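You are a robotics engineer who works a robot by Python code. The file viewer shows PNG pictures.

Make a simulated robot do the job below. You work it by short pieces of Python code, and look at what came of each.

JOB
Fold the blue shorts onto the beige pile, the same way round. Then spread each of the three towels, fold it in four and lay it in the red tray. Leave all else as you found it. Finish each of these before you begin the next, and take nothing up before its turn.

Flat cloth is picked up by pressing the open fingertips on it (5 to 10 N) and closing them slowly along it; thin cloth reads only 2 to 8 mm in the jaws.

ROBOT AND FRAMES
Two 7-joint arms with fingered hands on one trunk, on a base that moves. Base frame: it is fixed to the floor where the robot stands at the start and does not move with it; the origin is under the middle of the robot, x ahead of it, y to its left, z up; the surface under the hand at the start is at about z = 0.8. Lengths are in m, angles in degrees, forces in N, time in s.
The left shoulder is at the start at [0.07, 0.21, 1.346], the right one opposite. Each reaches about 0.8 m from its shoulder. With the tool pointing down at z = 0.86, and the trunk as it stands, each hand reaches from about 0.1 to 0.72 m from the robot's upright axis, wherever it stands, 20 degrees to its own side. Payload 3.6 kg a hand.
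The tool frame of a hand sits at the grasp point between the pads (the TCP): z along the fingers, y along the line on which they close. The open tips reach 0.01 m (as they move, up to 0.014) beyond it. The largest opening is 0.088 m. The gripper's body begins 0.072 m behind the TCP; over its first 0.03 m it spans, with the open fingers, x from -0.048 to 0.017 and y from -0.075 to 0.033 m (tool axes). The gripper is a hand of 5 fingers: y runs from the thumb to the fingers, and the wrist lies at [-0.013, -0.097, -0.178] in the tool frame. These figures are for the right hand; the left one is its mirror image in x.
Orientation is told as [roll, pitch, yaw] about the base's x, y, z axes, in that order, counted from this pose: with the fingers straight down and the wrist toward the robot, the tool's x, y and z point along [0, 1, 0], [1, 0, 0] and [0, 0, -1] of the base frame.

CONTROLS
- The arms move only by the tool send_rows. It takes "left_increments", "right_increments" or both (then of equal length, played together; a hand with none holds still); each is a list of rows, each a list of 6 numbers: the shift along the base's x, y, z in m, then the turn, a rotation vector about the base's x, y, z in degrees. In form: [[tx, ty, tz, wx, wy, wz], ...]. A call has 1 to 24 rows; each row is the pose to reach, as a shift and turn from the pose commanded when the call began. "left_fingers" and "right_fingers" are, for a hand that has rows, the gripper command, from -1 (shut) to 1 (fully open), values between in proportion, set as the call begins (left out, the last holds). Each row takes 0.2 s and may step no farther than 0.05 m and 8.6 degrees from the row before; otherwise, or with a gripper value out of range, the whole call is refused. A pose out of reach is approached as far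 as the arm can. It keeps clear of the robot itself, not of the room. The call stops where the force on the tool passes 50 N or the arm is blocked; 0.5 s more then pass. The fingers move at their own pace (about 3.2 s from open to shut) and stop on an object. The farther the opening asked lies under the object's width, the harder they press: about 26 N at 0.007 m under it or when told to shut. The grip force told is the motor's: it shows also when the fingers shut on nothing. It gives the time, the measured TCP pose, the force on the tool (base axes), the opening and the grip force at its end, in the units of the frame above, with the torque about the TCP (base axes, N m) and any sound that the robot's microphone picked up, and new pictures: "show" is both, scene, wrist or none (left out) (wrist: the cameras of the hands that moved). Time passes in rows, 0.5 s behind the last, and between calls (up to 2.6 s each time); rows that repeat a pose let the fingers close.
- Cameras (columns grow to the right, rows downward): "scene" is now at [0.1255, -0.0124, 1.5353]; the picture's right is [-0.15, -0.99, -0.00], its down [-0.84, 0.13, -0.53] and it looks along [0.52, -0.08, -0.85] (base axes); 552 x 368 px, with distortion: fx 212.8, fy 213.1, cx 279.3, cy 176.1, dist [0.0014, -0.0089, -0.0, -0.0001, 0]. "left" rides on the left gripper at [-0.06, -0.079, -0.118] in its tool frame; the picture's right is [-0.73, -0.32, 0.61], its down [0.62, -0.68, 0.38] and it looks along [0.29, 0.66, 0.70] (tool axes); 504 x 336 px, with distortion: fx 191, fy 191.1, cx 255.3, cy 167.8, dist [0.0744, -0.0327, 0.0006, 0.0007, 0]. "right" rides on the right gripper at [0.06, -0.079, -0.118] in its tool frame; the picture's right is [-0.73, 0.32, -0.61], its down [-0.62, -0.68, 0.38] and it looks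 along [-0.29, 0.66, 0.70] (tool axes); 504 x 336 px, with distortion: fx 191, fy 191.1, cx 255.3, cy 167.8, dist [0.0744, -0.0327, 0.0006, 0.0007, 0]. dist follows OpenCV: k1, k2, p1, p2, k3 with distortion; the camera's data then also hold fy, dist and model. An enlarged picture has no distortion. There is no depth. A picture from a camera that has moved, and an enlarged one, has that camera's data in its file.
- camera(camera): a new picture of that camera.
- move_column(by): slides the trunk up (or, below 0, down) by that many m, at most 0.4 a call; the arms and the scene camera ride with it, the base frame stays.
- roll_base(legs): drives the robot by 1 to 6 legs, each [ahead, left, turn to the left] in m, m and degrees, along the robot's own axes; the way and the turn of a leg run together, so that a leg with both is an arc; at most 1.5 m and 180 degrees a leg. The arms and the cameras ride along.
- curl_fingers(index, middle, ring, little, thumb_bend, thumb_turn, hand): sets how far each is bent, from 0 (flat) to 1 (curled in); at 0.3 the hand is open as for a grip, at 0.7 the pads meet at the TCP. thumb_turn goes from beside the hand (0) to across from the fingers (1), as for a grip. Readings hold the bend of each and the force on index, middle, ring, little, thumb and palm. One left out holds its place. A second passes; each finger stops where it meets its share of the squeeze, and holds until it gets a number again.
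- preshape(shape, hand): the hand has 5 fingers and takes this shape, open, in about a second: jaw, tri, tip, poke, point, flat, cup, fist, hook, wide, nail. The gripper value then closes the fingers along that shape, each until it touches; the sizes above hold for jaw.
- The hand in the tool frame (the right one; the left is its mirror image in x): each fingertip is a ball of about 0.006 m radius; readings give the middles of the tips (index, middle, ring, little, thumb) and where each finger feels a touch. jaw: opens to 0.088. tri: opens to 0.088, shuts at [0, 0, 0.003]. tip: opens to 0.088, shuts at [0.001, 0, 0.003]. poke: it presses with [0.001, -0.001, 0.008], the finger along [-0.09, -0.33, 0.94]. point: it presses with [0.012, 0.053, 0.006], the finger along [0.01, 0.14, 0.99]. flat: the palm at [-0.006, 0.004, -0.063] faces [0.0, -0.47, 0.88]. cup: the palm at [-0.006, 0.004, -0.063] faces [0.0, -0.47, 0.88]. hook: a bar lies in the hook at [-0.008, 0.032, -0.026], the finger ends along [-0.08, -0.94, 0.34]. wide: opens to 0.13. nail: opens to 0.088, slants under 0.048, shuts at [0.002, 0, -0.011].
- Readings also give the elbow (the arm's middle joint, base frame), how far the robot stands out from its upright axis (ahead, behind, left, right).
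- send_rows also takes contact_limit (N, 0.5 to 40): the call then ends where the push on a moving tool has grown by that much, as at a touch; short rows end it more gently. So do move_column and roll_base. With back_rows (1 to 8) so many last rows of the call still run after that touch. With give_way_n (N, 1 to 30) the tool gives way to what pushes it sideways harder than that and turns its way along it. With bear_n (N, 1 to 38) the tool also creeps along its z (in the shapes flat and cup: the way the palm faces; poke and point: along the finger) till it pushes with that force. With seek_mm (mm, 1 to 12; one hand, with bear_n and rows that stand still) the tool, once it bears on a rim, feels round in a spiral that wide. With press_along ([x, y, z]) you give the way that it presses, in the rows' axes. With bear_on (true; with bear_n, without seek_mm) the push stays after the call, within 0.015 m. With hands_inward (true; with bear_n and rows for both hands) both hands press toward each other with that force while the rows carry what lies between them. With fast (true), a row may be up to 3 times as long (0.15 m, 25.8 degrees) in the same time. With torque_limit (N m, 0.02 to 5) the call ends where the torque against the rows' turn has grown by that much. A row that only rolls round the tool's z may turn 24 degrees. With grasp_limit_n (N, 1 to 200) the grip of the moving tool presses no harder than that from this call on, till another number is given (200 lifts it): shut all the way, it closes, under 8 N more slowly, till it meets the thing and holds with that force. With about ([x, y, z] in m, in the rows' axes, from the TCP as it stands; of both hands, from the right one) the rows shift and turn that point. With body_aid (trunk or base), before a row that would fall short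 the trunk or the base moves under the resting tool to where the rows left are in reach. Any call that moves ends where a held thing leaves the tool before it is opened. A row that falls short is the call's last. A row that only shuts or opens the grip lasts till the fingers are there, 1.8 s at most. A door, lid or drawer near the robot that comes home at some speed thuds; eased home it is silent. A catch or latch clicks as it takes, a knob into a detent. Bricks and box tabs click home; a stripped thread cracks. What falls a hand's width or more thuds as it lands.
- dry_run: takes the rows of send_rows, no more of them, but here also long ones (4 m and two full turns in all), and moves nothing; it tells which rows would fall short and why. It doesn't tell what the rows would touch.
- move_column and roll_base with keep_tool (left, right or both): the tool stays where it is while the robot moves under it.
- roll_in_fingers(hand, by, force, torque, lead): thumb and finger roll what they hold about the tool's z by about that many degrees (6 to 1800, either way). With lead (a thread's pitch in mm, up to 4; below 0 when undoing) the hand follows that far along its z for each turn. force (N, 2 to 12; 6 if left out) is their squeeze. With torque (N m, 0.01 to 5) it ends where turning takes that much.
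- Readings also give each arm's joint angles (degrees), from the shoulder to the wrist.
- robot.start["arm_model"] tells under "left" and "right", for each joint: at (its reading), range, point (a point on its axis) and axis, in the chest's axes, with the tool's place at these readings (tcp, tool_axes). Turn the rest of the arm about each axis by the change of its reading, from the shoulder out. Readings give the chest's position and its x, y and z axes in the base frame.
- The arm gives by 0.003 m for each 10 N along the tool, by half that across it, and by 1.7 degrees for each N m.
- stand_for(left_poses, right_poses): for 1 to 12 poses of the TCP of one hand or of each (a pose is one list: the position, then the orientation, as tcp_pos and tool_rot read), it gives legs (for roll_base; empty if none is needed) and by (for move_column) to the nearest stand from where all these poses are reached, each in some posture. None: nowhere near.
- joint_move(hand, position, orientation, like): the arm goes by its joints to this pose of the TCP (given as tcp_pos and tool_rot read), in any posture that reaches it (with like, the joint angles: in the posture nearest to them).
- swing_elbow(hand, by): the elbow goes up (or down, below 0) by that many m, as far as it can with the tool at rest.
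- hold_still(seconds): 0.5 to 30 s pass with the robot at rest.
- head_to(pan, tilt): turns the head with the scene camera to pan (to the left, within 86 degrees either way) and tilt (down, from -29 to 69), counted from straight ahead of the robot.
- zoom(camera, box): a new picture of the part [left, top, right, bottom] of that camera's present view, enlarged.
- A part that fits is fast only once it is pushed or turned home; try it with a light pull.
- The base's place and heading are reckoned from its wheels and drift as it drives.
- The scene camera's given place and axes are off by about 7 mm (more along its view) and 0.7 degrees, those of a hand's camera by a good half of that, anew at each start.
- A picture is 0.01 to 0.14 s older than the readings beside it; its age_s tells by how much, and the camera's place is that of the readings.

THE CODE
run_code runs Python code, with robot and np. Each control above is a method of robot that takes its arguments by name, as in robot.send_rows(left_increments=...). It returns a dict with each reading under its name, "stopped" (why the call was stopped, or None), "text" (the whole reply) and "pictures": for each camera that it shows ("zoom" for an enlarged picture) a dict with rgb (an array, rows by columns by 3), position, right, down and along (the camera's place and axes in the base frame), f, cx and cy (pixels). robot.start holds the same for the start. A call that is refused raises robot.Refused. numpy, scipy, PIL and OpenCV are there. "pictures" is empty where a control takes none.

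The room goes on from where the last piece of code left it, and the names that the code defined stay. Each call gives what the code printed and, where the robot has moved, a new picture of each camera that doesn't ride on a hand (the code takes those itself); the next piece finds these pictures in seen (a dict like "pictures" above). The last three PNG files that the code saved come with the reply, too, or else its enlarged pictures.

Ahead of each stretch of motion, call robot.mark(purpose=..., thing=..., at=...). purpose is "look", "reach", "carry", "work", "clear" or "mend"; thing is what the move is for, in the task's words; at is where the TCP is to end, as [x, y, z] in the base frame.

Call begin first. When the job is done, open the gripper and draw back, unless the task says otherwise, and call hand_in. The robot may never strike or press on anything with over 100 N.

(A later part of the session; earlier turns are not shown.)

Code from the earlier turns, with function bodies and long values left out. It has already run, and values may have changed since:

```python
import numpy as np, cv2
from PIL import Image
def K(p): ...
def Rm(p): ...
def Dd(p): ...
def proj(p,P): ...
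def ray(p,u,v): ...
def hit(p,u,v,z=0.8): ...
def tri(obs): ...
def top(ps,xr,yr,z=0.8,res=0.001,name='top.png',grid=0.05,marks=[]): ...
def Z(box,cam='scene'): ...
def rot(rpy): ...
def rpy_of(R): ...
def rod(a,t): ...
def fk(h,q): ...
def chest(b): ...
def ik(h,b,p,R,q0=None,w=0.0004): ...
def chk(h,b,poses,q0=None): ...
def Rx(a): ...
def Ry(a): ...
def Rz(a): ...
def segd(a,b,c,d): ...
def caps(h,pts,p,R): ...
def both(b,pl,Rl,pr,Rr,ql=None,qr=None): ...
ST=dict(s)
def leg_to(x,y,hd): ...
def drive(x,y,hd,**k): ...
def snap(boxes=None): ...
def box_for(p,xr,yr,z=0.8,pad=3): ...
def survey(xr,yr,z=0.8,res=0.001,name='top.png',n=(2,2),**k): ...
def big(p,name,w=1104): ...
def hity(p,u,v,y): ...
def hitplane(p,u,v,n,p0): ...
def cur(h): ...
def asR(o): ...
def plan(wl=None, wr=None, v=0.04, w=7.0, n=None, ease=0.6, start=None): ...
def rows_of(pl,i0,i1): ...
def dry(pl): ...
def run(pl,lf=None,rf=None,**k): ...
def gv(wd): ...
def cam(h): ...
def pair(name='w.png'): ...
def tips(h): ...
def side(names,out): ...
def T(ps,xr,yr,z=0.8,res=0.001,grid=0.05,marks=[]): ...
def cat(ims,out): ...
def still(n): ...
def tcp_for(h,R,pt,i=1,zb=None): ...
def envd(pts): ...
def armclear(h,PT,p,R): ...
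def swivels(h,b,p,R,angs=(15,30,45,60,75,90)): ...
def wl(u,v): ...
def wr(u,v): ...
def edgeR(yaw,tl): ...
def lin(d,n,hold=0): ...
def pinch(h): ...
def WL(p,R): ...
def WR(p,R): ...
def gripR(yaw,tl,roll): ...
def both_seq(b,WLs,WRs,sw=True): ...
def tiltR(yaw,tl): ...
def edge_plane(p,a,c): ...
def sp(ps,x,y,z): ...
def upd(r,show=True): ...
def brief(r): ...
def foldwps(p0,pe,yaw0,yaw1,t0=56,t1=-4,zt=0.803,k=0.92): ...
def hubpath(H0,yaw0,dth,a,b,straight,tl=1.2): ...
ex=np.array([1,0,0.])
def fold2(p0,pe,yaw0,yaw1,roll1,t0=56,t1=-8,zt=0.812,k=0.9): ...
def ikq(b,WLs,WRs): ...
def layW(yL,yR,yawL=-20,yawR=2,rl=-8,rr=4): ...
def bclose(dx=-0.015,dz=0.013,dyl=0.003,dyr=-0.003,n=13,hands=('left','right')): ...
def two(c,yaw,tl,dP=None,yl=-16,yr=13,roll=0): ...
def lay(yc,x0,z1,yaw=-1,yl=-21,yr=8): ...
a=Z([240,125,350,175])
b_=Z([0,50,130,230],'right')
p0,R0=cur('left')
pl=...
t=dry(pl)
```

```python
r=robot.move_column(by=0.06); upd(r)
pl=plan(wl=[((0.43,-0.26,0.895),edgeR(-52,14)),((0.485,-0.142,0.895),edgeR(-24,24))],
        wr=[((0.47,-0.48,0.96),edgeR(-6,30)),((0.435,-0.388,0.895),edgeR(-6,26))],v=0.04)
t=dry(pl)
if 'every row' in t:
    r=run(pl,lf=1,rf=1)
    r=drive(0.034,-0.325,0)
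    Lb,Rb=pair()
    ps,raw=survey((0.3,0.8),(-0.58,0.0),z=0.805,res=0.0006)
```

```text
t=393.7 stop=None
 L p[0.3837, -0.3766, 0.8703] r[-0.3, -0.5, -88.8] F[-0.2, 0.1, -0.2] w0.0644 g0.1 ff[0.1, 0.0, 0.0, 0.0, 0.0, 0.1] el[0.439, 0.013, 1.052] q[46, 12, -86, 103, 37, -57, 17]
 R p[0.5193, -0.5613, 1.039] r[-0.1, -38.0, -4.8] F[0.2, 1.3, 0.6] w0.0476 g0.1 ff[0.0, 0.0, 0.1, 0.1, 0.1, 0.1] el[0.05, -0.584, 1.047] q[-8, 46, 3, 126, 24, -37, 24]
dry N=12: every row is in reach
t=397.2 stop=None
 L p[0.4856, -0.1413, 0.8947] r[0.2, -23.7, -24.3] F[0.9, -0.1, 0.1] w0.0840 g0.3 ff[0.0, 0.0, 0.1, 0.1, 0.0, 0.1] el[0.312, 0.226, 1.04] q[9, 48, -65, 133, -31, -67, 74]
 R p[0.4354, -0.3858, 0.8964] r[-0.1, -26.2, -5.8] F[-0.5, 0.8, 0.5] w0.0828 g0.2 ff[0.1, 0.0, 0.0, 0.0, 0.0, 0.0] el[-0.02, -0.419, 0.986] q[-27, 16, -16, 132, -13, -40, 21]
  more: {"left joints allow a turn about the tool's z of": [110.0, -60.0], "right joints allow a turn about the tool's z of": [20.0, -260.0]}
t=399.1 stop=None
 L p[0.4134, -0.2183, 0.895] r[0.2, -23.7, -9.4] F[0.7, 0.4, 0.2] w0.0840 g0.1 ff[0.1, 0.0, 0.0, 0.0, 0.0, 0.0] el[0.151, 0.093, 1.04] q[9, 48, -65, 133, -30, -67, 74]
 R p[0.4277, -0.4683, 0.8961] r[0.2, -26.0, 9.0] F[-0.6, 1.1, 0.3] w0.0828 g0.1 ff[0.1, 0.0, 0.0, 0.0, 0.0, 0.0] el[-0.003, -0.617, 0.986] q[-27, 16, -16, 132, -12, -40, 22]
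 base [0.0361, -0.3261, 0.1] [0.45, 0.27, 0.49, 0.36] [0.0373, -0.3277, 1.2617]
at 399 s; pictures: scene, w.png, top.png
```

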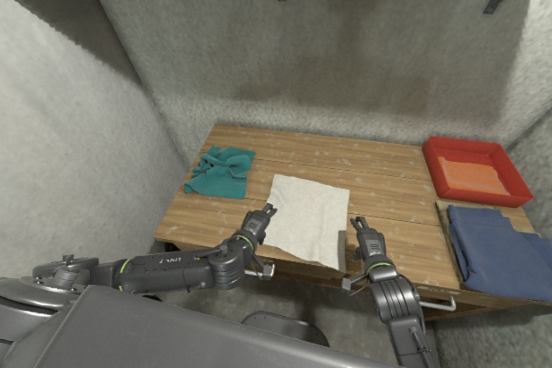

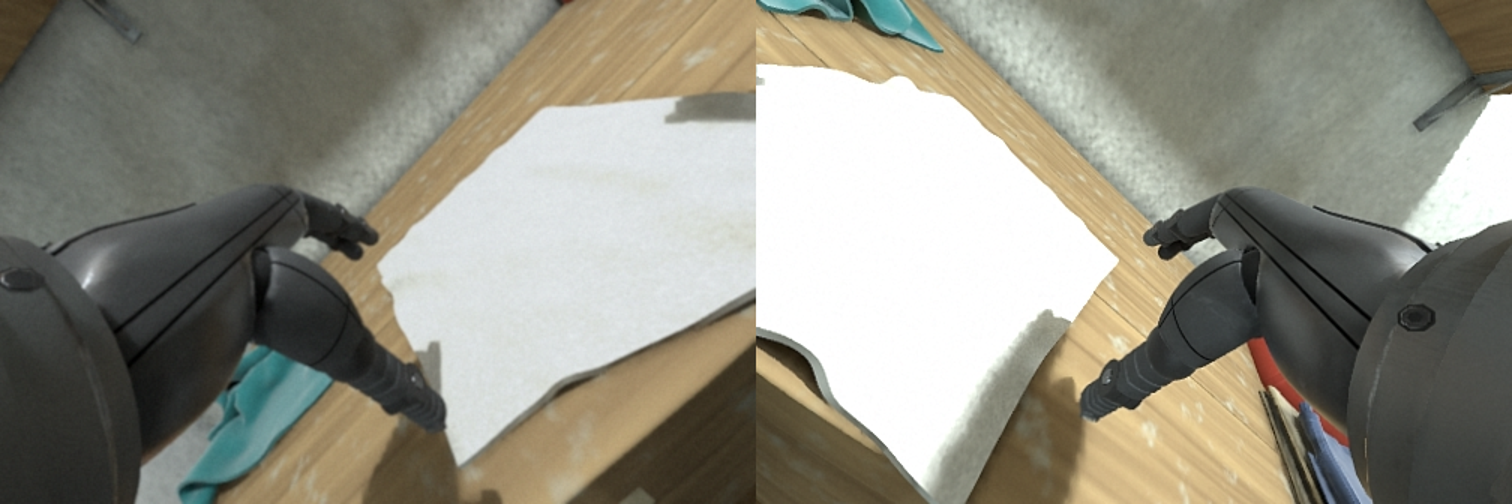

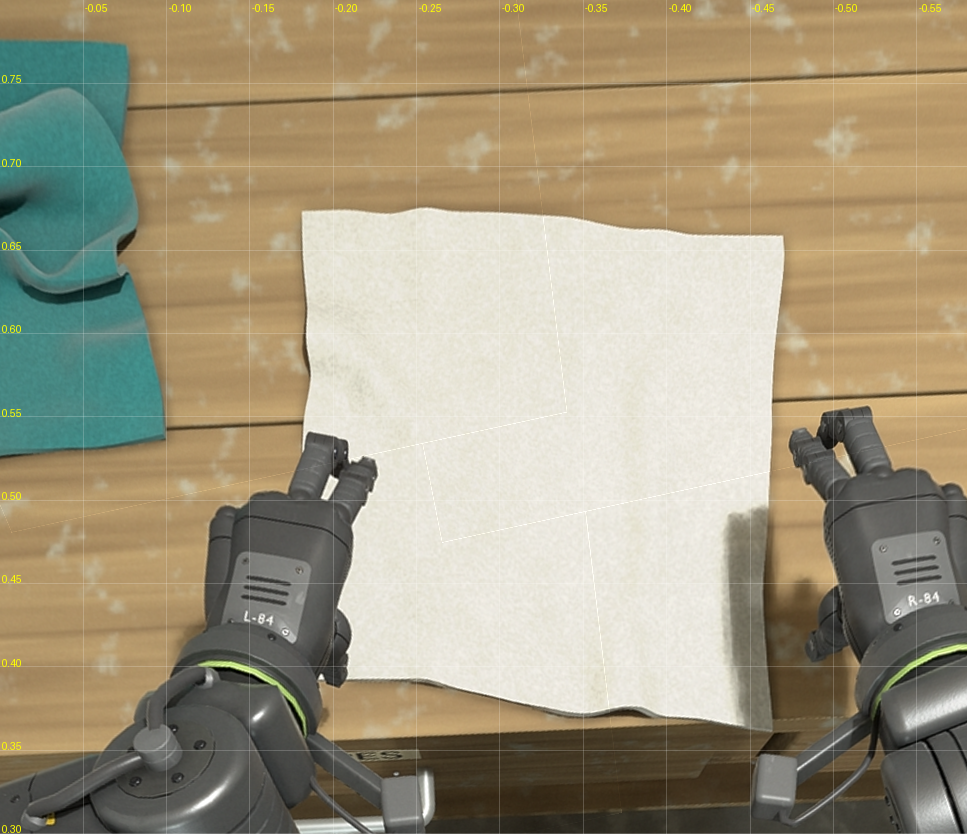

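```python
for nm,p,(u,v),z in [('edge',Lb,(750,320),0.8),('edge',Lb,(560,478),0.8),('edge',Rb,(5,395),0.8),('edge',Rb,(140,478),0.8),('NL corner',Lb,(458,465),0.804),('FR',Rb,(1118-756,261),0.804),('FR',Lb,(542,108),0.804),('FL',Lb,(378,263),0.804),('R side',Rb,(968-756,498),0.804)]:
    print(nm,np.round(hit(p,u/1.5,v/1.5,z),4))
def FW(pf,R,off=(0,0.0485,0.0025)):
    return (np.array(pf,float)-R@np.array(off),R)
```

```text
edge [ 0.3639 -0.3293  0.8   ]
edge [ 0.3595 -0.2235  0.8   ]
edge [ 0.3619 -0.3803  0.8   ]
edge [ 0.3658 -0.4385  0.8   ]
NL corner [ 0.3883 -0.1797  0.804 ]
FR [ 0.6618 -0.4748  0.804 ]
FR [ 0.6675 -0.4766  0.804 ]
FL [ 0.6792 -0.1778  0.804 ]
R side [ 0.372  -0.4674  0.804 ]
at 399 s; pictures: none, as the robot has not moved
```

```python
L1=FW((0.428,-0.208,0.814),edgeR(-9,20)); R1=FW((0.400,-0.44,0.814),edgeR(9,28))
pl=plan(wl=[(L1[0]+[-0.002,0,0.04],L1[1]),L1],wr=[(R1[0]+[0.003,0,0.04],R1[1]),R1],v=0.03)
t=dry(pl)
if 'every row' in t:
    r=run(pl)
    robot.mark(purpose='work',thing='white towel: draw its near hem over the table edge',at=[0.333,-0.46,0.785])
    L2=FW((0.365,-0.215,0.814),edgeR(-9,30)); R2=FW((0.374,-0.454,0.814),edgeR(9,32))
    pl=plan(wl=[L2],wr=[R2],n=6)
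    t=dry(pl)
    if 'every row' in t:
        rw=rows_of(pl,0,6)
        r=robot.send_rows(left_increments=still(5)+[list(x) for x in rw['left_increments']],right_increments=still(5)+[list(x) for x in rw['right_increments']],bear_n=3.5,press_along=[0,0,-1]); upd(r)
        print(np.round(tips('left'),3),np.round(tips('right'),3))
    Lb,Rb=pair()
    ps,raw=survey((0.27,0.75),(-0.55,-0.05),z=0.805,res=0.0006)
```

```text
dry N=6: every row is in reach
t=401.5 stop=None
 L p[0.3818, -0.199, 0.7996] r[0.0, -19.8, -8.9] F[0.3, -0.1, 0.4] w0.0840 g0.1 ff[0.0, 0.1, 0.1, 0.0, 0.1, 0.0] el[0.124, 0.089, 1.033] q[2, 47, -67, 119, -40, -57, 86]
 R p[0.3574, -0.4467, 0.7933] r[0.0, -28.0, 9.0] F[-0.6, 0.9, 0.2] w0.0828 g0.0 ff[0.0, 0.1, 0.0, 0.0, 0.0, 0.1] el[-0.071, -0.556, 1.011] q[-41, 5, -13, 115, -32, -11, 29]
  more: {"left joints allow a turn about the tool's z of": [100.0, -80.0], "right joints allow a turn about the tool's z of": [10.0, -240.0]}
dry N=6: every row is in reach
t=404.3 stop=None
 L p[0.3218, -0.2088, 0.786] r[0.0, -30.4, -9.1] F[1.7, 0.2, 1.4] w0.0852 g0.0 ff[0.1, 0.0, 0.1, 0.0, 0.0, 0.0] el[0.076, 0.079, 1.025] q[-9, 44, -70, 113, -71, -59, 102]
 R p[0.332, -0.4602, 0.7852] r[-0.1, -32.1, 9.2] F[-0.1, 1.9, 1.8] w0.0828 g0.0 ff[0.0, 0.0, 0.1, 0.0, 0.0, 0.1] el[-0.093, -0.537, 1.028] q[-46, 1, -7, 112, -34, 3, 28]
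  more: {"left joints allow a turn about the tool's z of": [240.0, -100.0], "right joints allow a turn about the tool's z of": [10.0, -230.0]}
[[ 0.364 -0.224  0.81 ]
 [ 0.368 -0.209  0.809]
 [ 0.297 -0.183  0.824]
 [ 0.294 -0.174  0.827]
 [ 0.28  -0.201  0.76 ]] [[ 0.373 -0.446  0.809]
 [ 0.377 -0.461  0.809]
 [ 0.307 -0.485  0.821]
 [ 0.304 -0.495  0.825]
 [ 0.289 -0.467  0.757]]
at 404 s; pictures: scene, w.png, top.png
```

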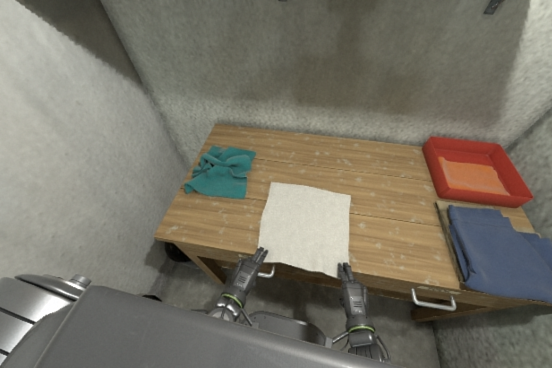

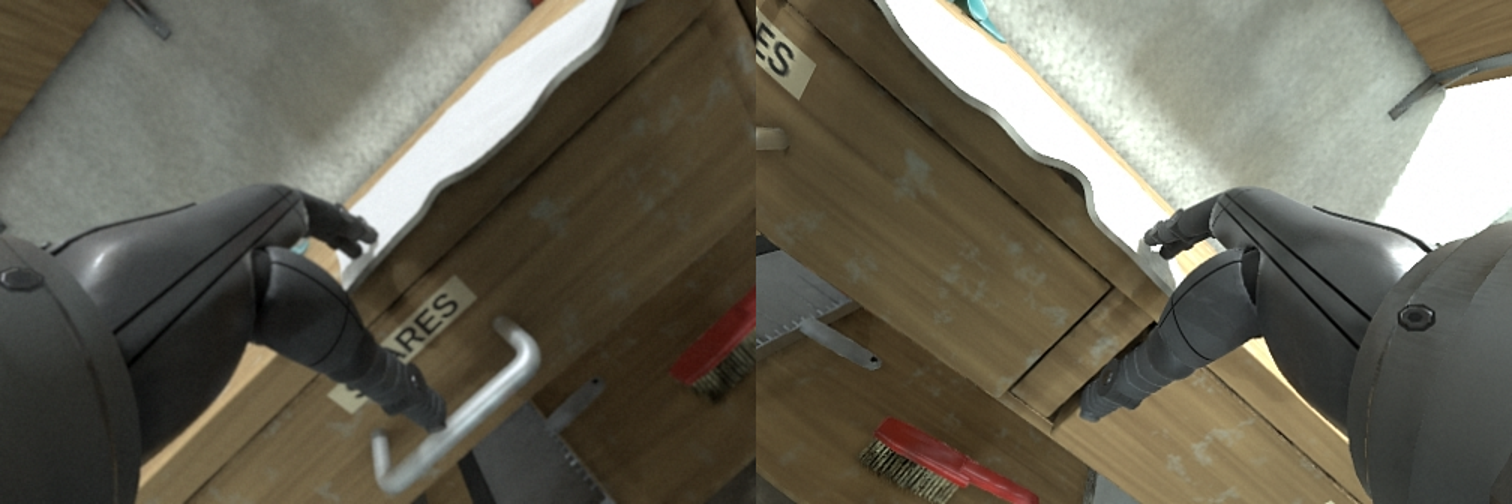

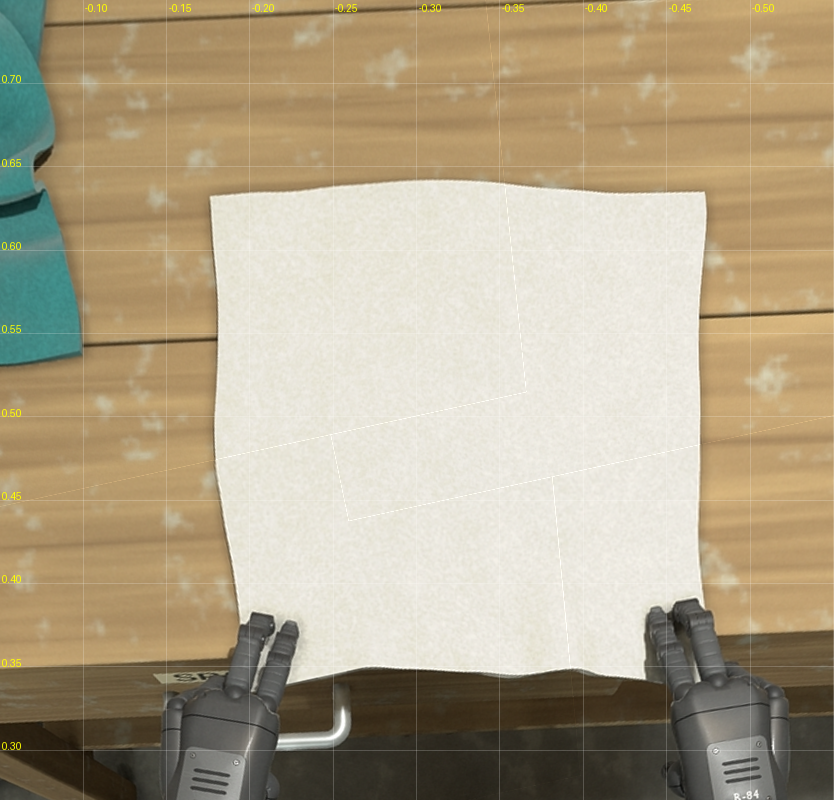

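```python
robot.mark(purpose='reach',thing='white towel, near corners for the first fold',at=[0.353,-0.455,0.81])
RgL=edgeR(-9,56); RgR=edgeR(9,56)
pL,RL=cur('left'); pR,RR=cur('right')
pl=plan(wl=[(pL+[-0.007,0,-0.001],RL),((0.325,-0.214,0.796),edgeR(-9,42)),((0.359,-0.221,0.80),RgL)],wr=[(pR+[-0.002,0,-0.001],RR),((0.335,-0.457,0.795),edgeR(9,43)),((0.368,-0.449,0.80),RgR)],n=8,ease=0.5)
rw=rows_of(pl,0,8); print(np.round(rw['left_increments'],3))
t=dry(pl)
```

```text
[[ -0.007  -0.     -0.001  -0.001  -0.009   0.   ]
 [ -0.006  -0.001   0.001  -0.286  -1.796   0.022]
 [ -0.002  -0.003   0.006  -1.027  -6.45    0.071]
 [  0.003  -0.005   0.01   -1.848 -11.604   0.1  ]
 [  0.011  -0.007   0.012  -2.52  -15.824   0.1  ]
 [  0.02   -0.009   0.013  -3.142 -19.725   0.099]
 [  0.03   -0.011   0.014  -3.661 -22.984   0.099]
 [  0.037  -0.012   0.014  -4.027 -25.281   0.098]]
dry N=8: every row is in reach
at 404 s; pictures: scene
```

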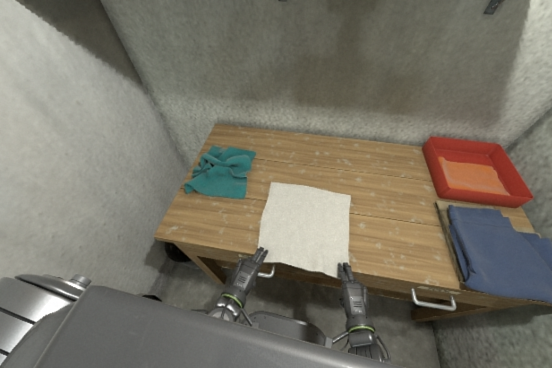

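```python
pl=plan(wl=[(pL+[-0.003,0,0.0],RL),((0.325,-0.214,0.797),edgeR(-9,42)),((0.359,-0.221,0.80),RgL)],wr=[(pR+[0,0,0.001],RR),((0.336,-0.457,0.796),edgeR(9,43)),((0.368,-0.449,0.80),RgR)],n=7,ease=0.5)
t=dry(pl)
if 'every row' in t:
    r=run(pl,lf=gv(0.058),rf=gv(0.058))
    print(np.round(tips('left'),3),np.round(tips('right'),3))
    Lb,Rb=pair()
    z1=Z([240,235,370,300]); big(z1,'z.png',1104)
```

```text
dry N=7: every row is in reach
t=406.2 stop=None
 L p[0.359, -0.2211, 0.7993] r[0.0, -56.0, -9.1] F[1.6, 0.2, -0.8] w0.0580 g0.0 ff[0.0, 0.0, 0.0, 0.1, 0.1, 0.0] el[0.09, 0.042, 0.999] q[-5, 36, -73, 94, -102, -70, 126]
 R p[0.3684, -0.4495, 0.8003] r[0.6, -56.0, 8.2] F[-1.7, 1.7, 1.0] w0.0576 g0.0 ff[0.0, 0.1, 0.0, 0.0, 0.0, 0.0] el[-0.057, -0.51, 1.003] q[-38, -5, -3, 94, -16, 37, 8]
  more: {"left joints allow a turn about the tool's z of": [80.0, -150.0], "right joints allow a turn about the tool's z of": [0.0, -90.0]}
[[ 0.38  -0.232  0.827]
 [ 0.381 -0.218  0.826]
 [ 0.321 -0.193  0.821]
 [ 0.317 -0.183  0.823]
 [ 0.342 -0.218  0.768]] [[ 0.39  -0.439  0.828]
 [ 0.391 -0.454  0.827]
 [ 0.331 -0.476  0.821]
 [ 0.327 -0.486  0.823]
 [ 0.351 -0.452  0.769]]
at 406 s; pictures: scene, w.png, z.png
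```

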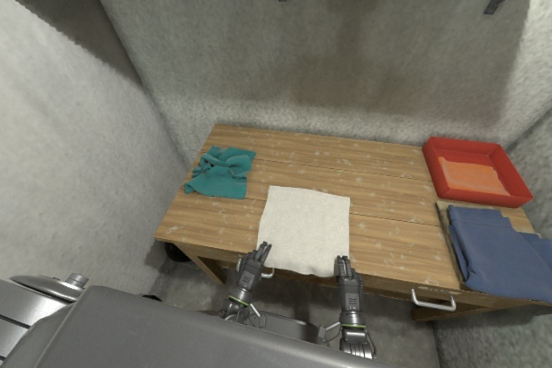

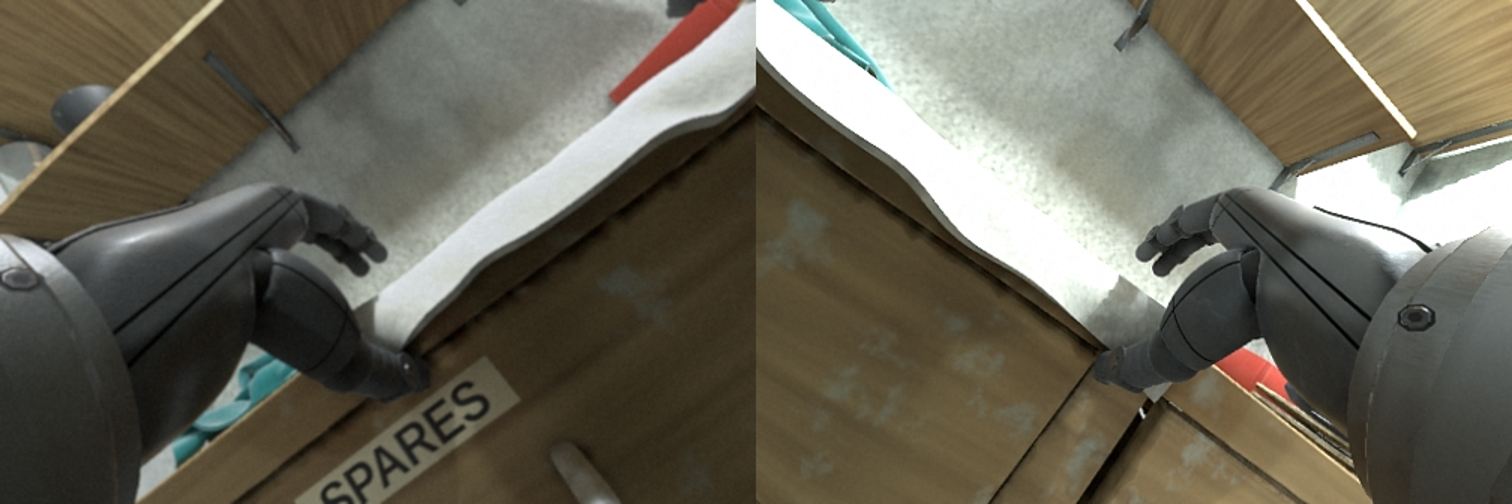

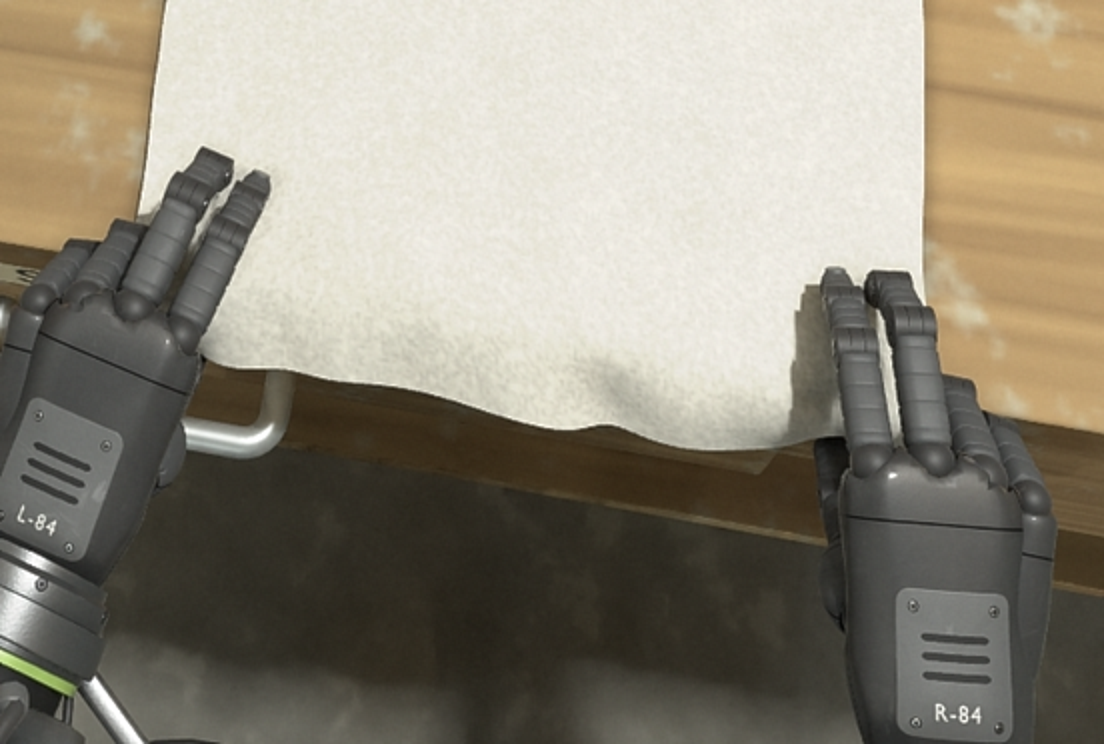

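```python
zr=Z([190,180,300,280],'right'); big(zr,'zr.png',1000)
zl=Z([210,180,320,280],'left'); big(zl,'z2.png',1000)
ps,raw=survey((0.27,0.75),(-0.55,-0.05),z=0.805,res=0.0008)
```

```text
at 406 s; pictures: zr.png, z2.png, top.png
```

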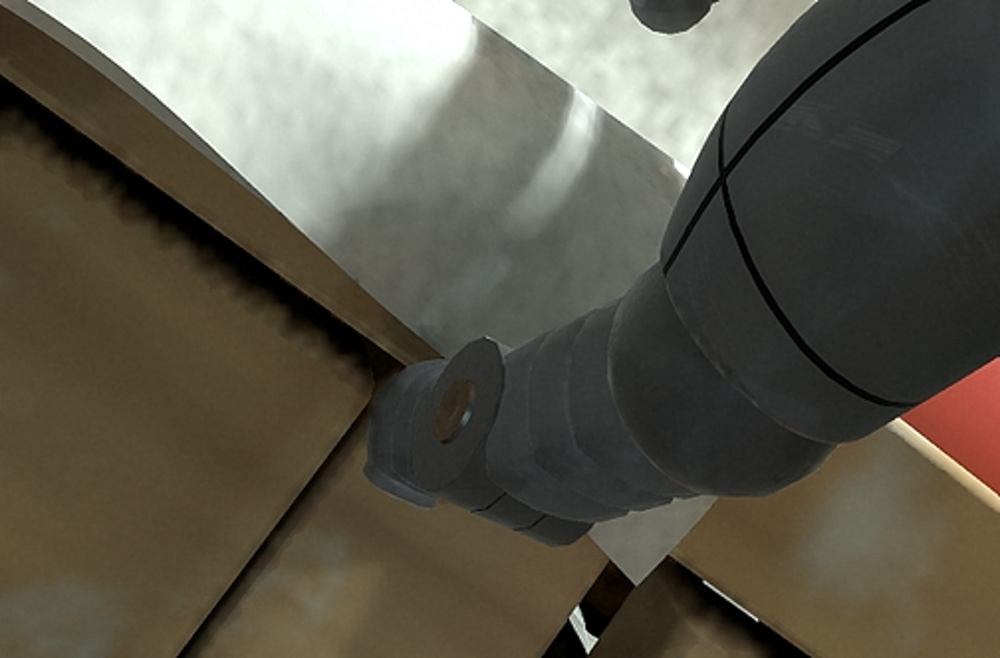

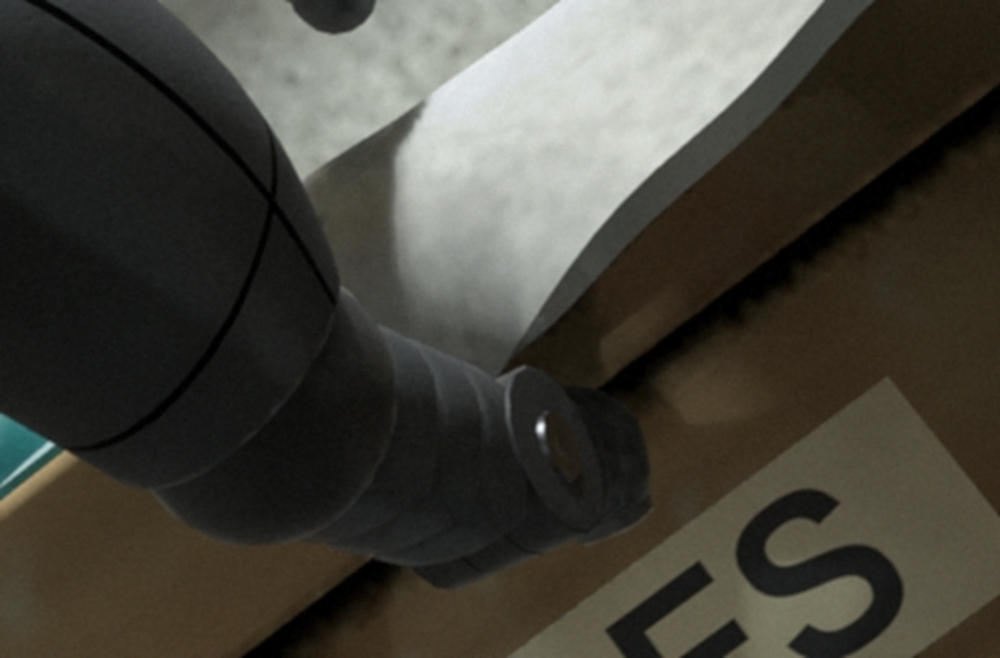

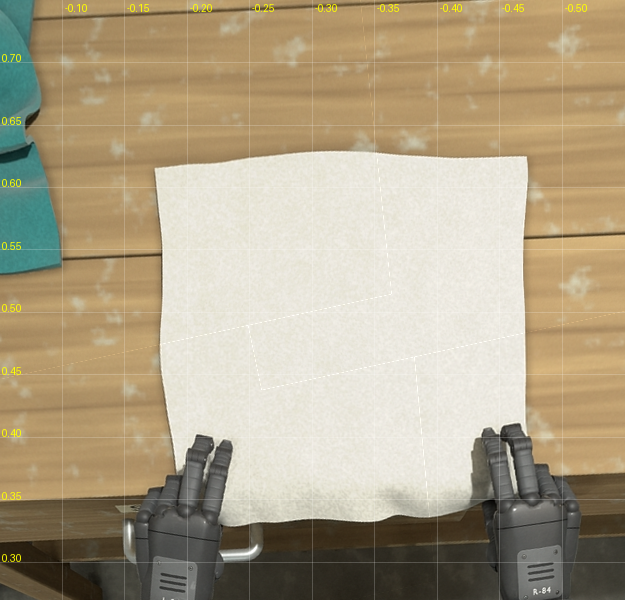

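```python
k=zr['rgb'].shape[1]/1000
for (u,v) in [(100,70),(250,185),(350,275),(440,358),(637,585)]:
    print([np.round(hitplane(zr,u*k,v*k,ex,np.array([x,0,0])),4).tolist() for x in (0.335,0.345,0.355)])
k2=z1['rgb'].shape[1]/1104
for (u,v) in [(700,449),(770,448),(815,440),(843,437)]:
    print([np.round(hit(z1,u*k2,v*k2,z),4).tolist() for z in (0.772,0.785)])
print('index',np.round(hit(z1,835*k2,275*k2,0.828),4))
k=zl['rgb'].shape[1]/1000
for (u,v) in [(505,370),(620,240),(850,20)]:
    print('L',[np.round(hitplane(zl,u*k,v*k,ex,np.array([x,0,0])),4).tolist() for x in (0.325,0.335)])
```

```text
[[0.335, -0.4049, 0.7839], [0.345, -0.4043, 0.7824], [0.355, -0.4038, 0.7809]]
[[0.335, -0.4209, 0.7836], [0.345, -0.4217, 0.7821], [0.355, -0.4225, 0.7806]]
[[0.335, -0.4327, 0.7825], [0.345, -0.4345, 0.7809], [0.355, -0.4363, 0.7793]]
[[0.335, -0.4436, 0.7813], [0.345, -0.4464, 0.7796], [0.355, -0.4492, 0.7779]]
[[0.335, -0.4711, 0.7754], [0.345, -0.4763, 0.7732], [0.355, -0.4814, 0.771]]
[[0.3458, -0.4027, 0.772], [0.3424, -0.4009, 0.785]]
[[0.3514, -0.4268, 0.772], [0.3479, -0.4246, 0.785]]
[[0.3574, -0.4423, 0.772], [0.3538, -0.4397, 0.785]]
[[0.3605, -0.4519, 0.772], [0.3569, -0.4492, 0.785]]
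index [ 0.3967 -0.4354  0.828 ]
L [[0.325, -0.221, 0.7827], [0.335, -0.2179, 0.7812]]
L [[0.325, -0.2365, 0.7858], [0.335, -0.2348, 0.7846]]
L [[0.325, -0.2642, 0.789], [0.335, -0.2648, 0.788]]
at 406 s; pictures: none, as the robot has not moved
```

```python
pl=plan(wr=[((0.370,-0.447,0.792),RgR),((0.374,-0.446,0.792),RgR)],n=3)
t=dry(pl)
if 'every row' in t:
    r=run(pl,rf=gv(0.07))
    print(np.round(tips('right'),3))
    zr=Z([190,180,300,280],'right'); big(zr,'zr.png',1000)
    z1=Z([240,235,370,300]); big(z1,'z.png',1104)
```

```text
dry N=3: every row is in reach
t=407.2 stop=None
 L p[0.3587, -0.221, 0.7994] r[0.0, -55.9, -9.1] F[1.6, 0.2, -0.7] w0.0580 g0.0 ff[0.0, 0.1, 0.0, 0.1, 0.0, 0.0] el[0.089, 0.043, 0.998] q[-5, 36, -73, 94, -102, -70, 126]
 R p[0.3737, -0.4459, 0.7916] r[-0.4, -56.1, 9.5] F[-1.0, 1.4, 1.6] w0.0696 g0.1 ff[0.0, 0.1, 0.0, 0.0, 0.0, 0.0] el[-0.048, -0.522, 0.996] q[-36, -2, -6, 92, -10, 37, 3]
  more: {"right joints allow a turn about the tool's z of": [10.0, -210.0]}
[[ 0.398 -0.434  0.824]
 [ 0.4   -0.451  0.823]
 [ 0.337 -0.473  0.813]
 [ 0.332 -0.483  0.815]
 [ 0.353 -0.449  0.755]]
at 407 s; pictures: scene, zr.png, z.png
```

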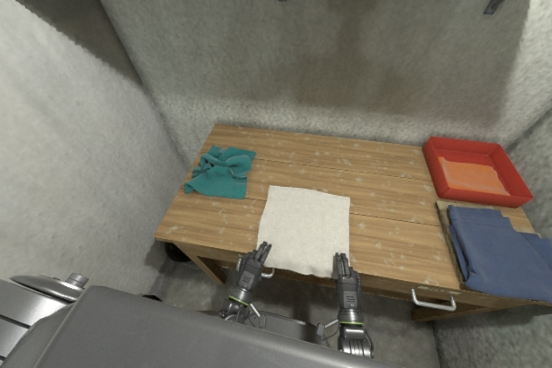

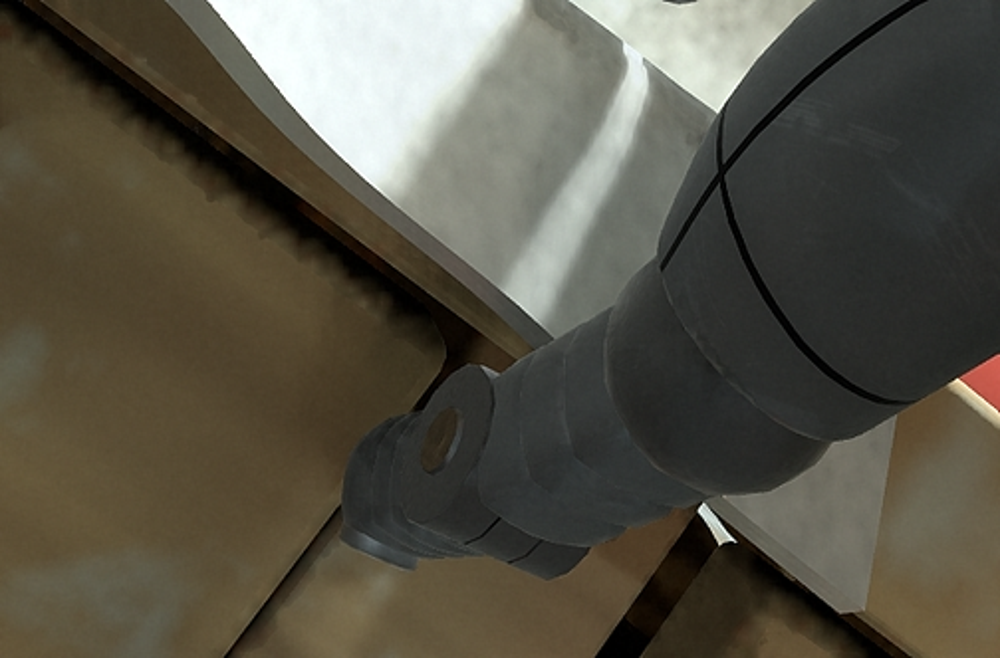

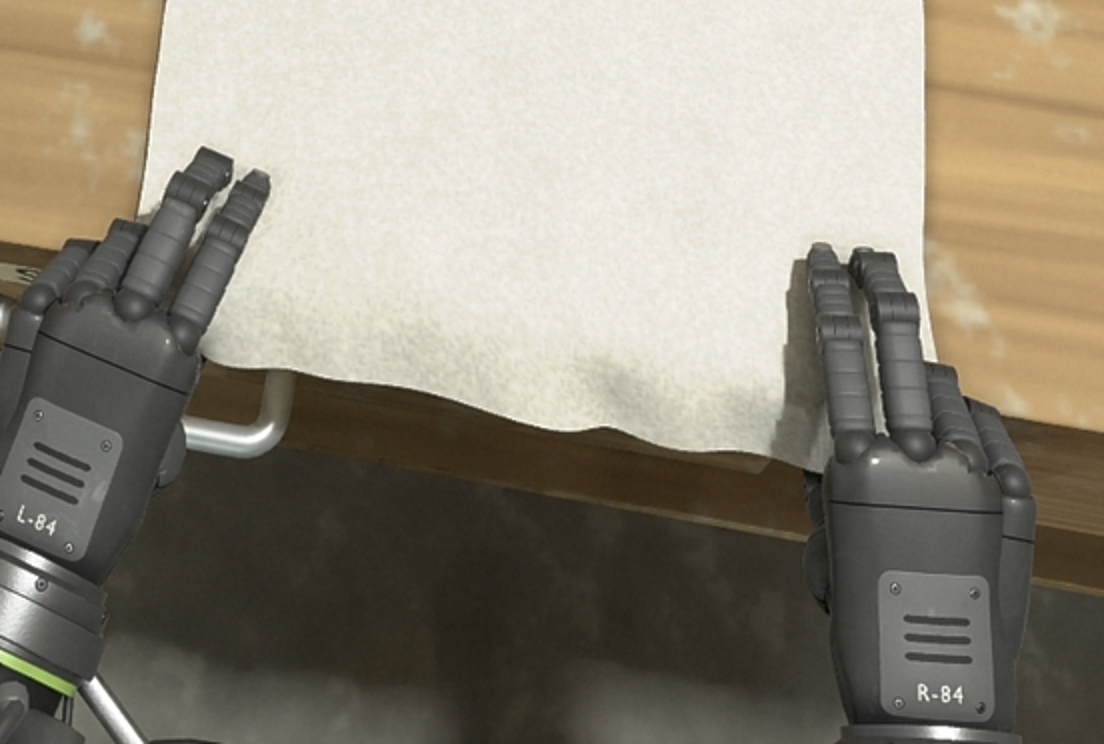

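```python
def bclose2(L=None,R=None,n=13):
    kw={}
    for h,d in (('left',L),('right',R)):
        if d is None: continue
        dx,dy,dz,m=d; rows=[]
        for i in range(1,n+1):
            f=min(1,i/(m-1)); g=min(1,i/(m-2))
            rows.append([dx*f,dy*f,dz*g,0,0,0])
        kw[h+'_increments']=rows; kw[h+'_fingers']=-1
    r=robot.send_rows(**kw); upd(r); return r
r=bclose2(L=(-0.021,0.004,0.012,11),R=(-0.027,-0.006,0.02,13))
Lb,Rb=pair()
zr=Z([170,150,300,250],'right'); big(zr,'zr.png',800)
zl=Z([210,150,340,250],'left'); big(zl,'z2.png',800)
cat([Image.open('z2.png'),Image.open('zr.png')],'zz.png') if False else None
ps,raw=survey((0.27,0.75),(-0.55,-0.05),z=0.805,res=0.0006)
```

```text
t=410.5 stop=None
 L p[0.3381, -0.2172, 0.8112] r[-0.1, -56.0, -9.1] F[2.8, -1.1, -0.8] w0.0000 g26.1 ff[0.0, 0.0, 0.0, 0.0, 0.1, 0.0] el[0.069, 0.051, 1.005] q[-10, 38, -70, 98, -104, -69, 125]
 R p[0.3466, -0.4512, 0.8117] r[-0.4, -56.1, 9.5] F[-0.4, 3.2, 1.7] w0.0000 g26.1 ff[0.1, 0.1, 0.1, 0.0, 0.0, 0.0] el[-0.075, -0.536, 1.013] q[-42, 0, -8, 98, -6, 36, 0]
  more: {"left joints allow a turn about the tool's z of": [80.0, -150.0], "right joints allow a turn about the tool's z of": [20.0, -200.0]}
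at 411 s; pictures: scene, zr.png, z2.png, top.png
```

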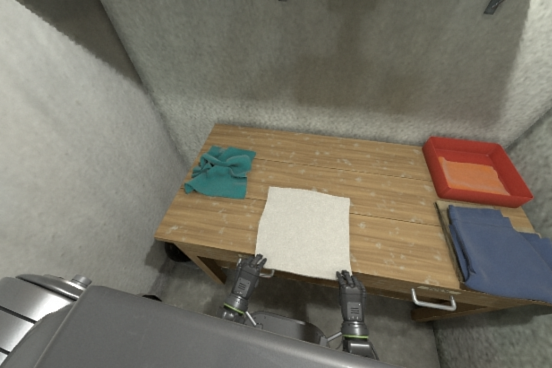

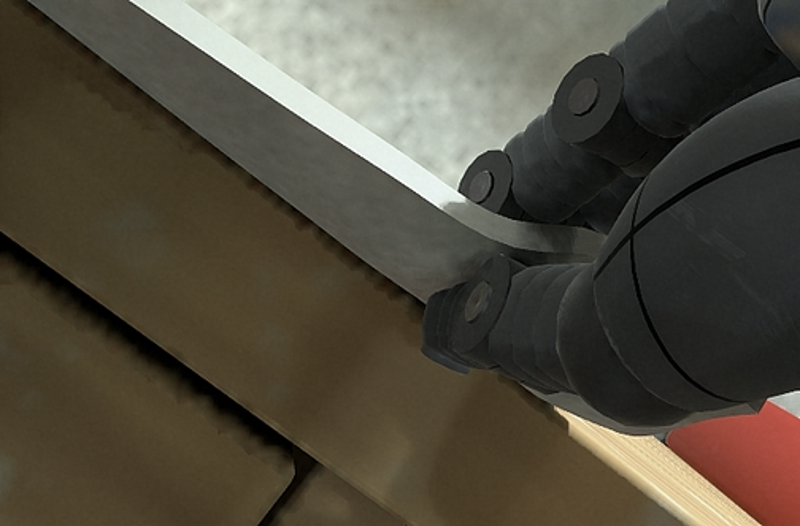

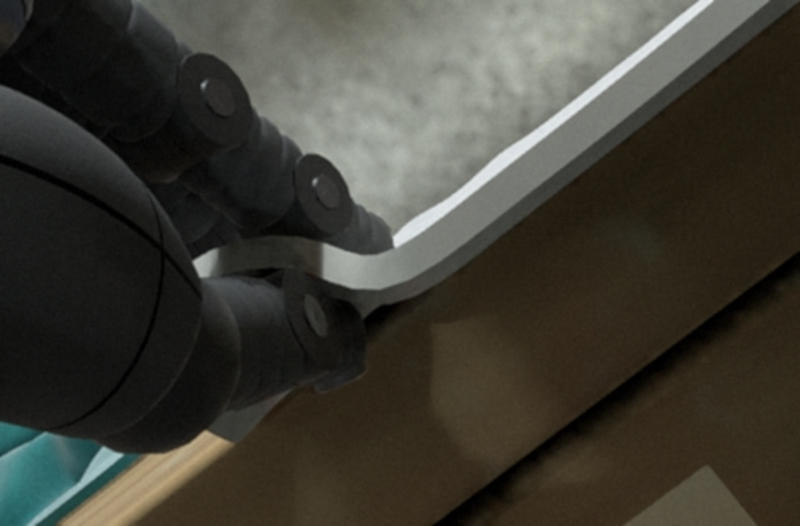

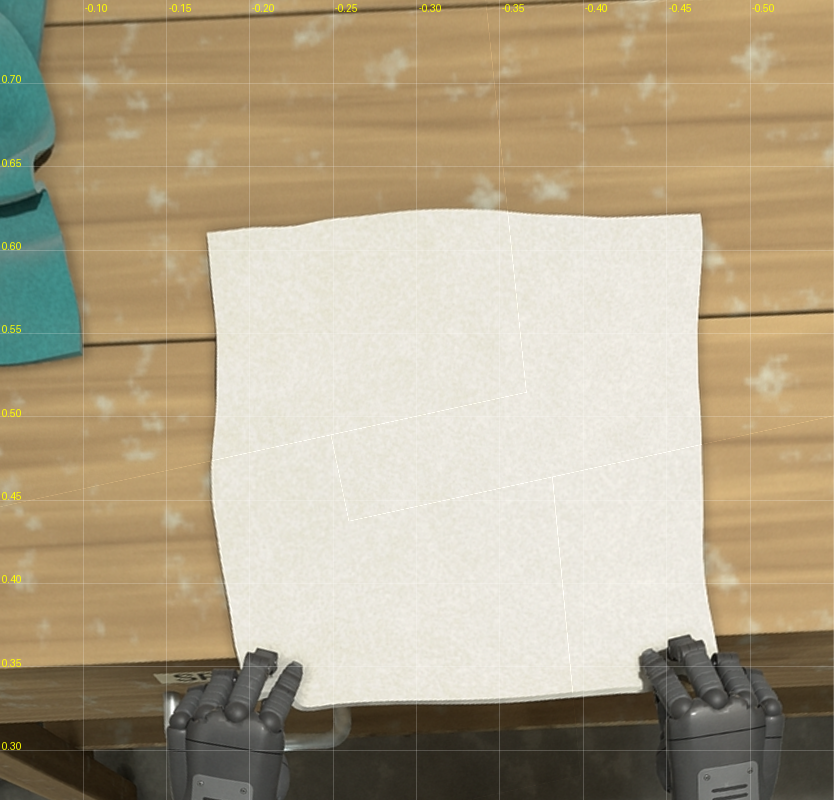

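```python
robot.mark(purpose='work',thing='white towel, first fold',at=[0.587,-0.433,0.828])
pL,RL=cur('left'); pR,RR=cur('right')
WLs=fold2(pL,(0.578,-0.2,0.828),-9,-8,-2,t1=-10,zt=0.808,k=0.95); WRs=fold2(pR,(0.587,-0.434,0.828),9.5,10,2,t1=-10,zt=0.808,k=0.95)
for a_,b_ in zip(WLs,WRs): print(np.round(a_[0],3),np.round(b_[0],3))
pl=plan(wl=WLs[:5],wr=WRs[:5],v=0.025)
t=dry(pl)
if 'every row' in t:
    r=run(pl)
    Lb,Rb=pair()
    ps,raw=survey((0.35,0.75),(-0.55,-0.1),z=0.805,res=0.0006)
```

```text
[ 0.367 -0.215  0.84 ] [ 0.375 -0.449  0.84 ]
[ 0.41  -0.212  0.882] [ 0.419 -0.446  0.883]
[ 0.458 -0.209  0.923] [ 0.467 -0.443  0.923]
[ 0.506 -0.205  0.894] [ 0.515 -0.439  0.894]
[ 0.549 -0.202  0.86 ] [ 0.558 -0.436  0.86 ]
[ 0.578 -0.2    0.828] [ 0.587 -0.434  0.828]
dry N=13: every row is in reach
t=413.6 stop=None
 L p[0.5502, -0.2028, 0.8603] r[-1.9, 6.9, -8.2] F[-0.3, -2.8, -0.1] w0.0000 g25.8 ff[0.0, 0.1, 0.0, 0.1, 0.0, 0.0] el[0.267, 0.031, 1.044] q[33, 33, -53, 100, 26, -71, 43]
 R p[0.5587, -0.4364, 0.8603] r[2.2, 7.1, 10.1] F[-0.4, 2.4, 0.0] w0.0000 g26.3 ff[0.0, 0.1, 0.0, 0.1, 0.0, 0.1] el[0.236, -0.609, 0.991] q[20, 16, -29, 97, 16, -78, 22]
  more: {"left joints allow a turn about the tool's z of": [110.0, -20.0], "right joints allow a turn about the tool's z of": [10.0, -110.0]}
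at 414 s; pictures: scene, w.png, top.png
```

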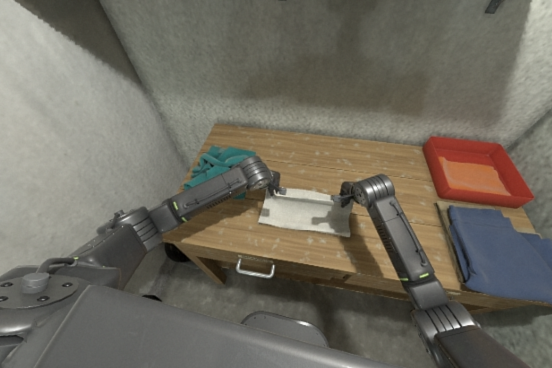

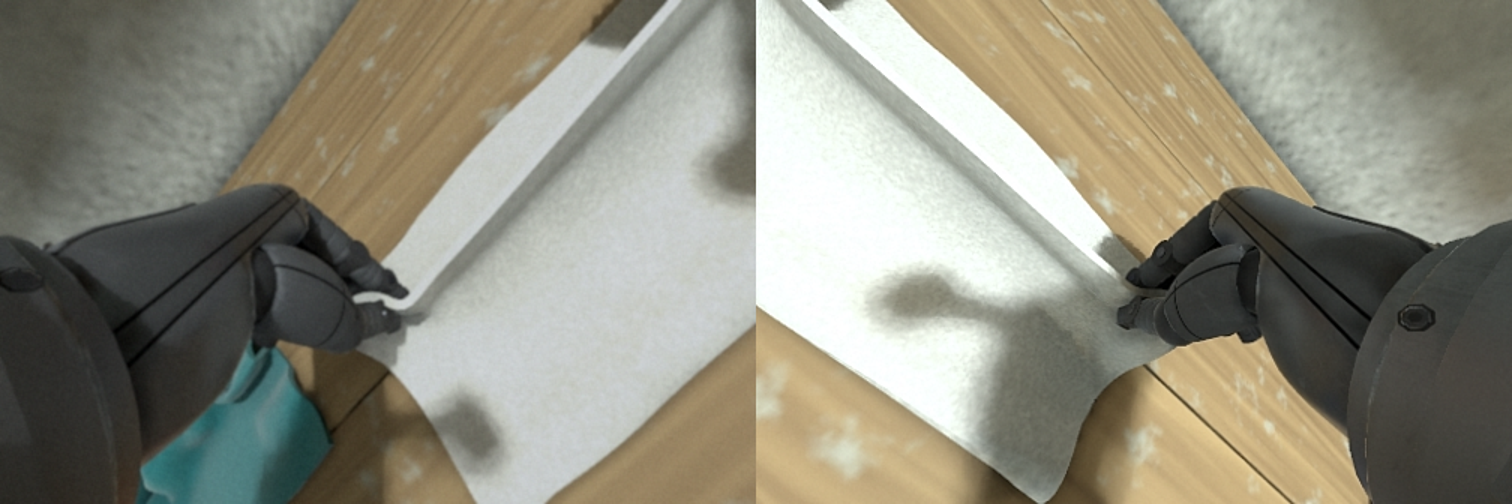

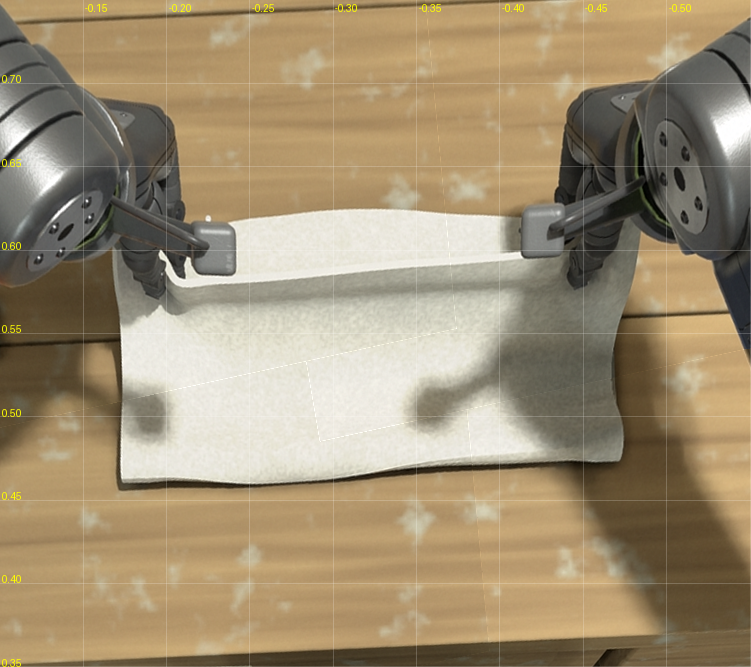

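```python
pl=plan(wl=[((0.582,-0.202,0.828),Rx(-2)@edgeR(-8,-10))],wr=[((0.591,-0.435,0.828),Rx(2)@edgeR(10,-10))],n=3)
t=dry(pl)
if 'every row' in t:
    r=run(pl)
    robot.mark(purpose='clear',thing='white towel, let go of the first fold',at=[0.625,-0.435,0.83])
    pl=plan(wl=[((0.594,-0.203,0.828),Rx(-2)@edgeR(-8,-9)),((0.618,-0.205,0.829),Rx(-2)@edgeR(-8,-2))],wr=[((0.603,-0.433,0.828),Rx(2)@edgeR(10,-9)),((0.627,-0.431,0.829),Rx(2)@edgeR(10,-2))],n=7,ease=0.3)
    t=dry(pl)
    if 'every row' in t:
        r=run(pl,lf=gv(0.028),rf=gv(0.028))
        Lb,Rb=pair()
        ps,raw=survey((0.35,0.75),(-0.55,-0.1),z=0.81,res=0.0006)
```

```text
dry N=3: every row is in reach
t=414.7 stop=None
 L p[0.5824, -0.2021, 0.8276] r[-1.8, 9.7, -8.5] F[-0.4, -2.7, -0.1] w0.0000 g26.4 ff[0.0, 0.0, 0.0, 0.0, 0.0, 0.0] el[0.287, 0.005, 1.043] q[36, 27, -53, 85, 29, -66, 37]
 R p[0.5913, -0.4348, 0.8272] r[2.0, 9.6, 10.7] F[-0.9, 1.8, 0.0] w0.0000 g26.2 ff[0.0, 0.1, 0.0, 0.0, 0.0, 0.1] el[0.263, -0.59, 1.001] q[26, 13, -30, 82, 17, -72, 18]
  more: {"left joints allow a turn about the tool's z of": [90.0, -30.0], "right joints allow a turn about the tool's z of": [20.0, -80.0]}
dry N=7: every row is in reach
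t=417.1 stop=None
 L p[0.6175, -0.2042, 0.8284] r[-2.3, 1.9, -8.1] F[-0.2, -0.4, -0.2] w0.0292 g0.1 ff[0.1, 0.1, 0.1, 0.0, 0.0, 0.1] el[0.29, -0.004, 1.042] q[36, 26, -52, 80, 24, -57, 38]
 R p[0.6261, -0.4313, 0.8293] r[1.8, 1.5, 9.7] F[-0.5, 0.0, -0.3] w0.0288 g0.1 ff[0.1, 0.0, 0.1, 0.1, 0.1, 0.1] el[0.272, -0.593, 1.008] q[28, 14, -33, 78, 15, -62, 22]
  more: {"left joints allow a turn about the tool's z of": [90.0, -40.0], "right joints allow a turn about the tool's z of": [50.0, -80.0]}
at 417 s; pictures: scene, w.png, top.png
```

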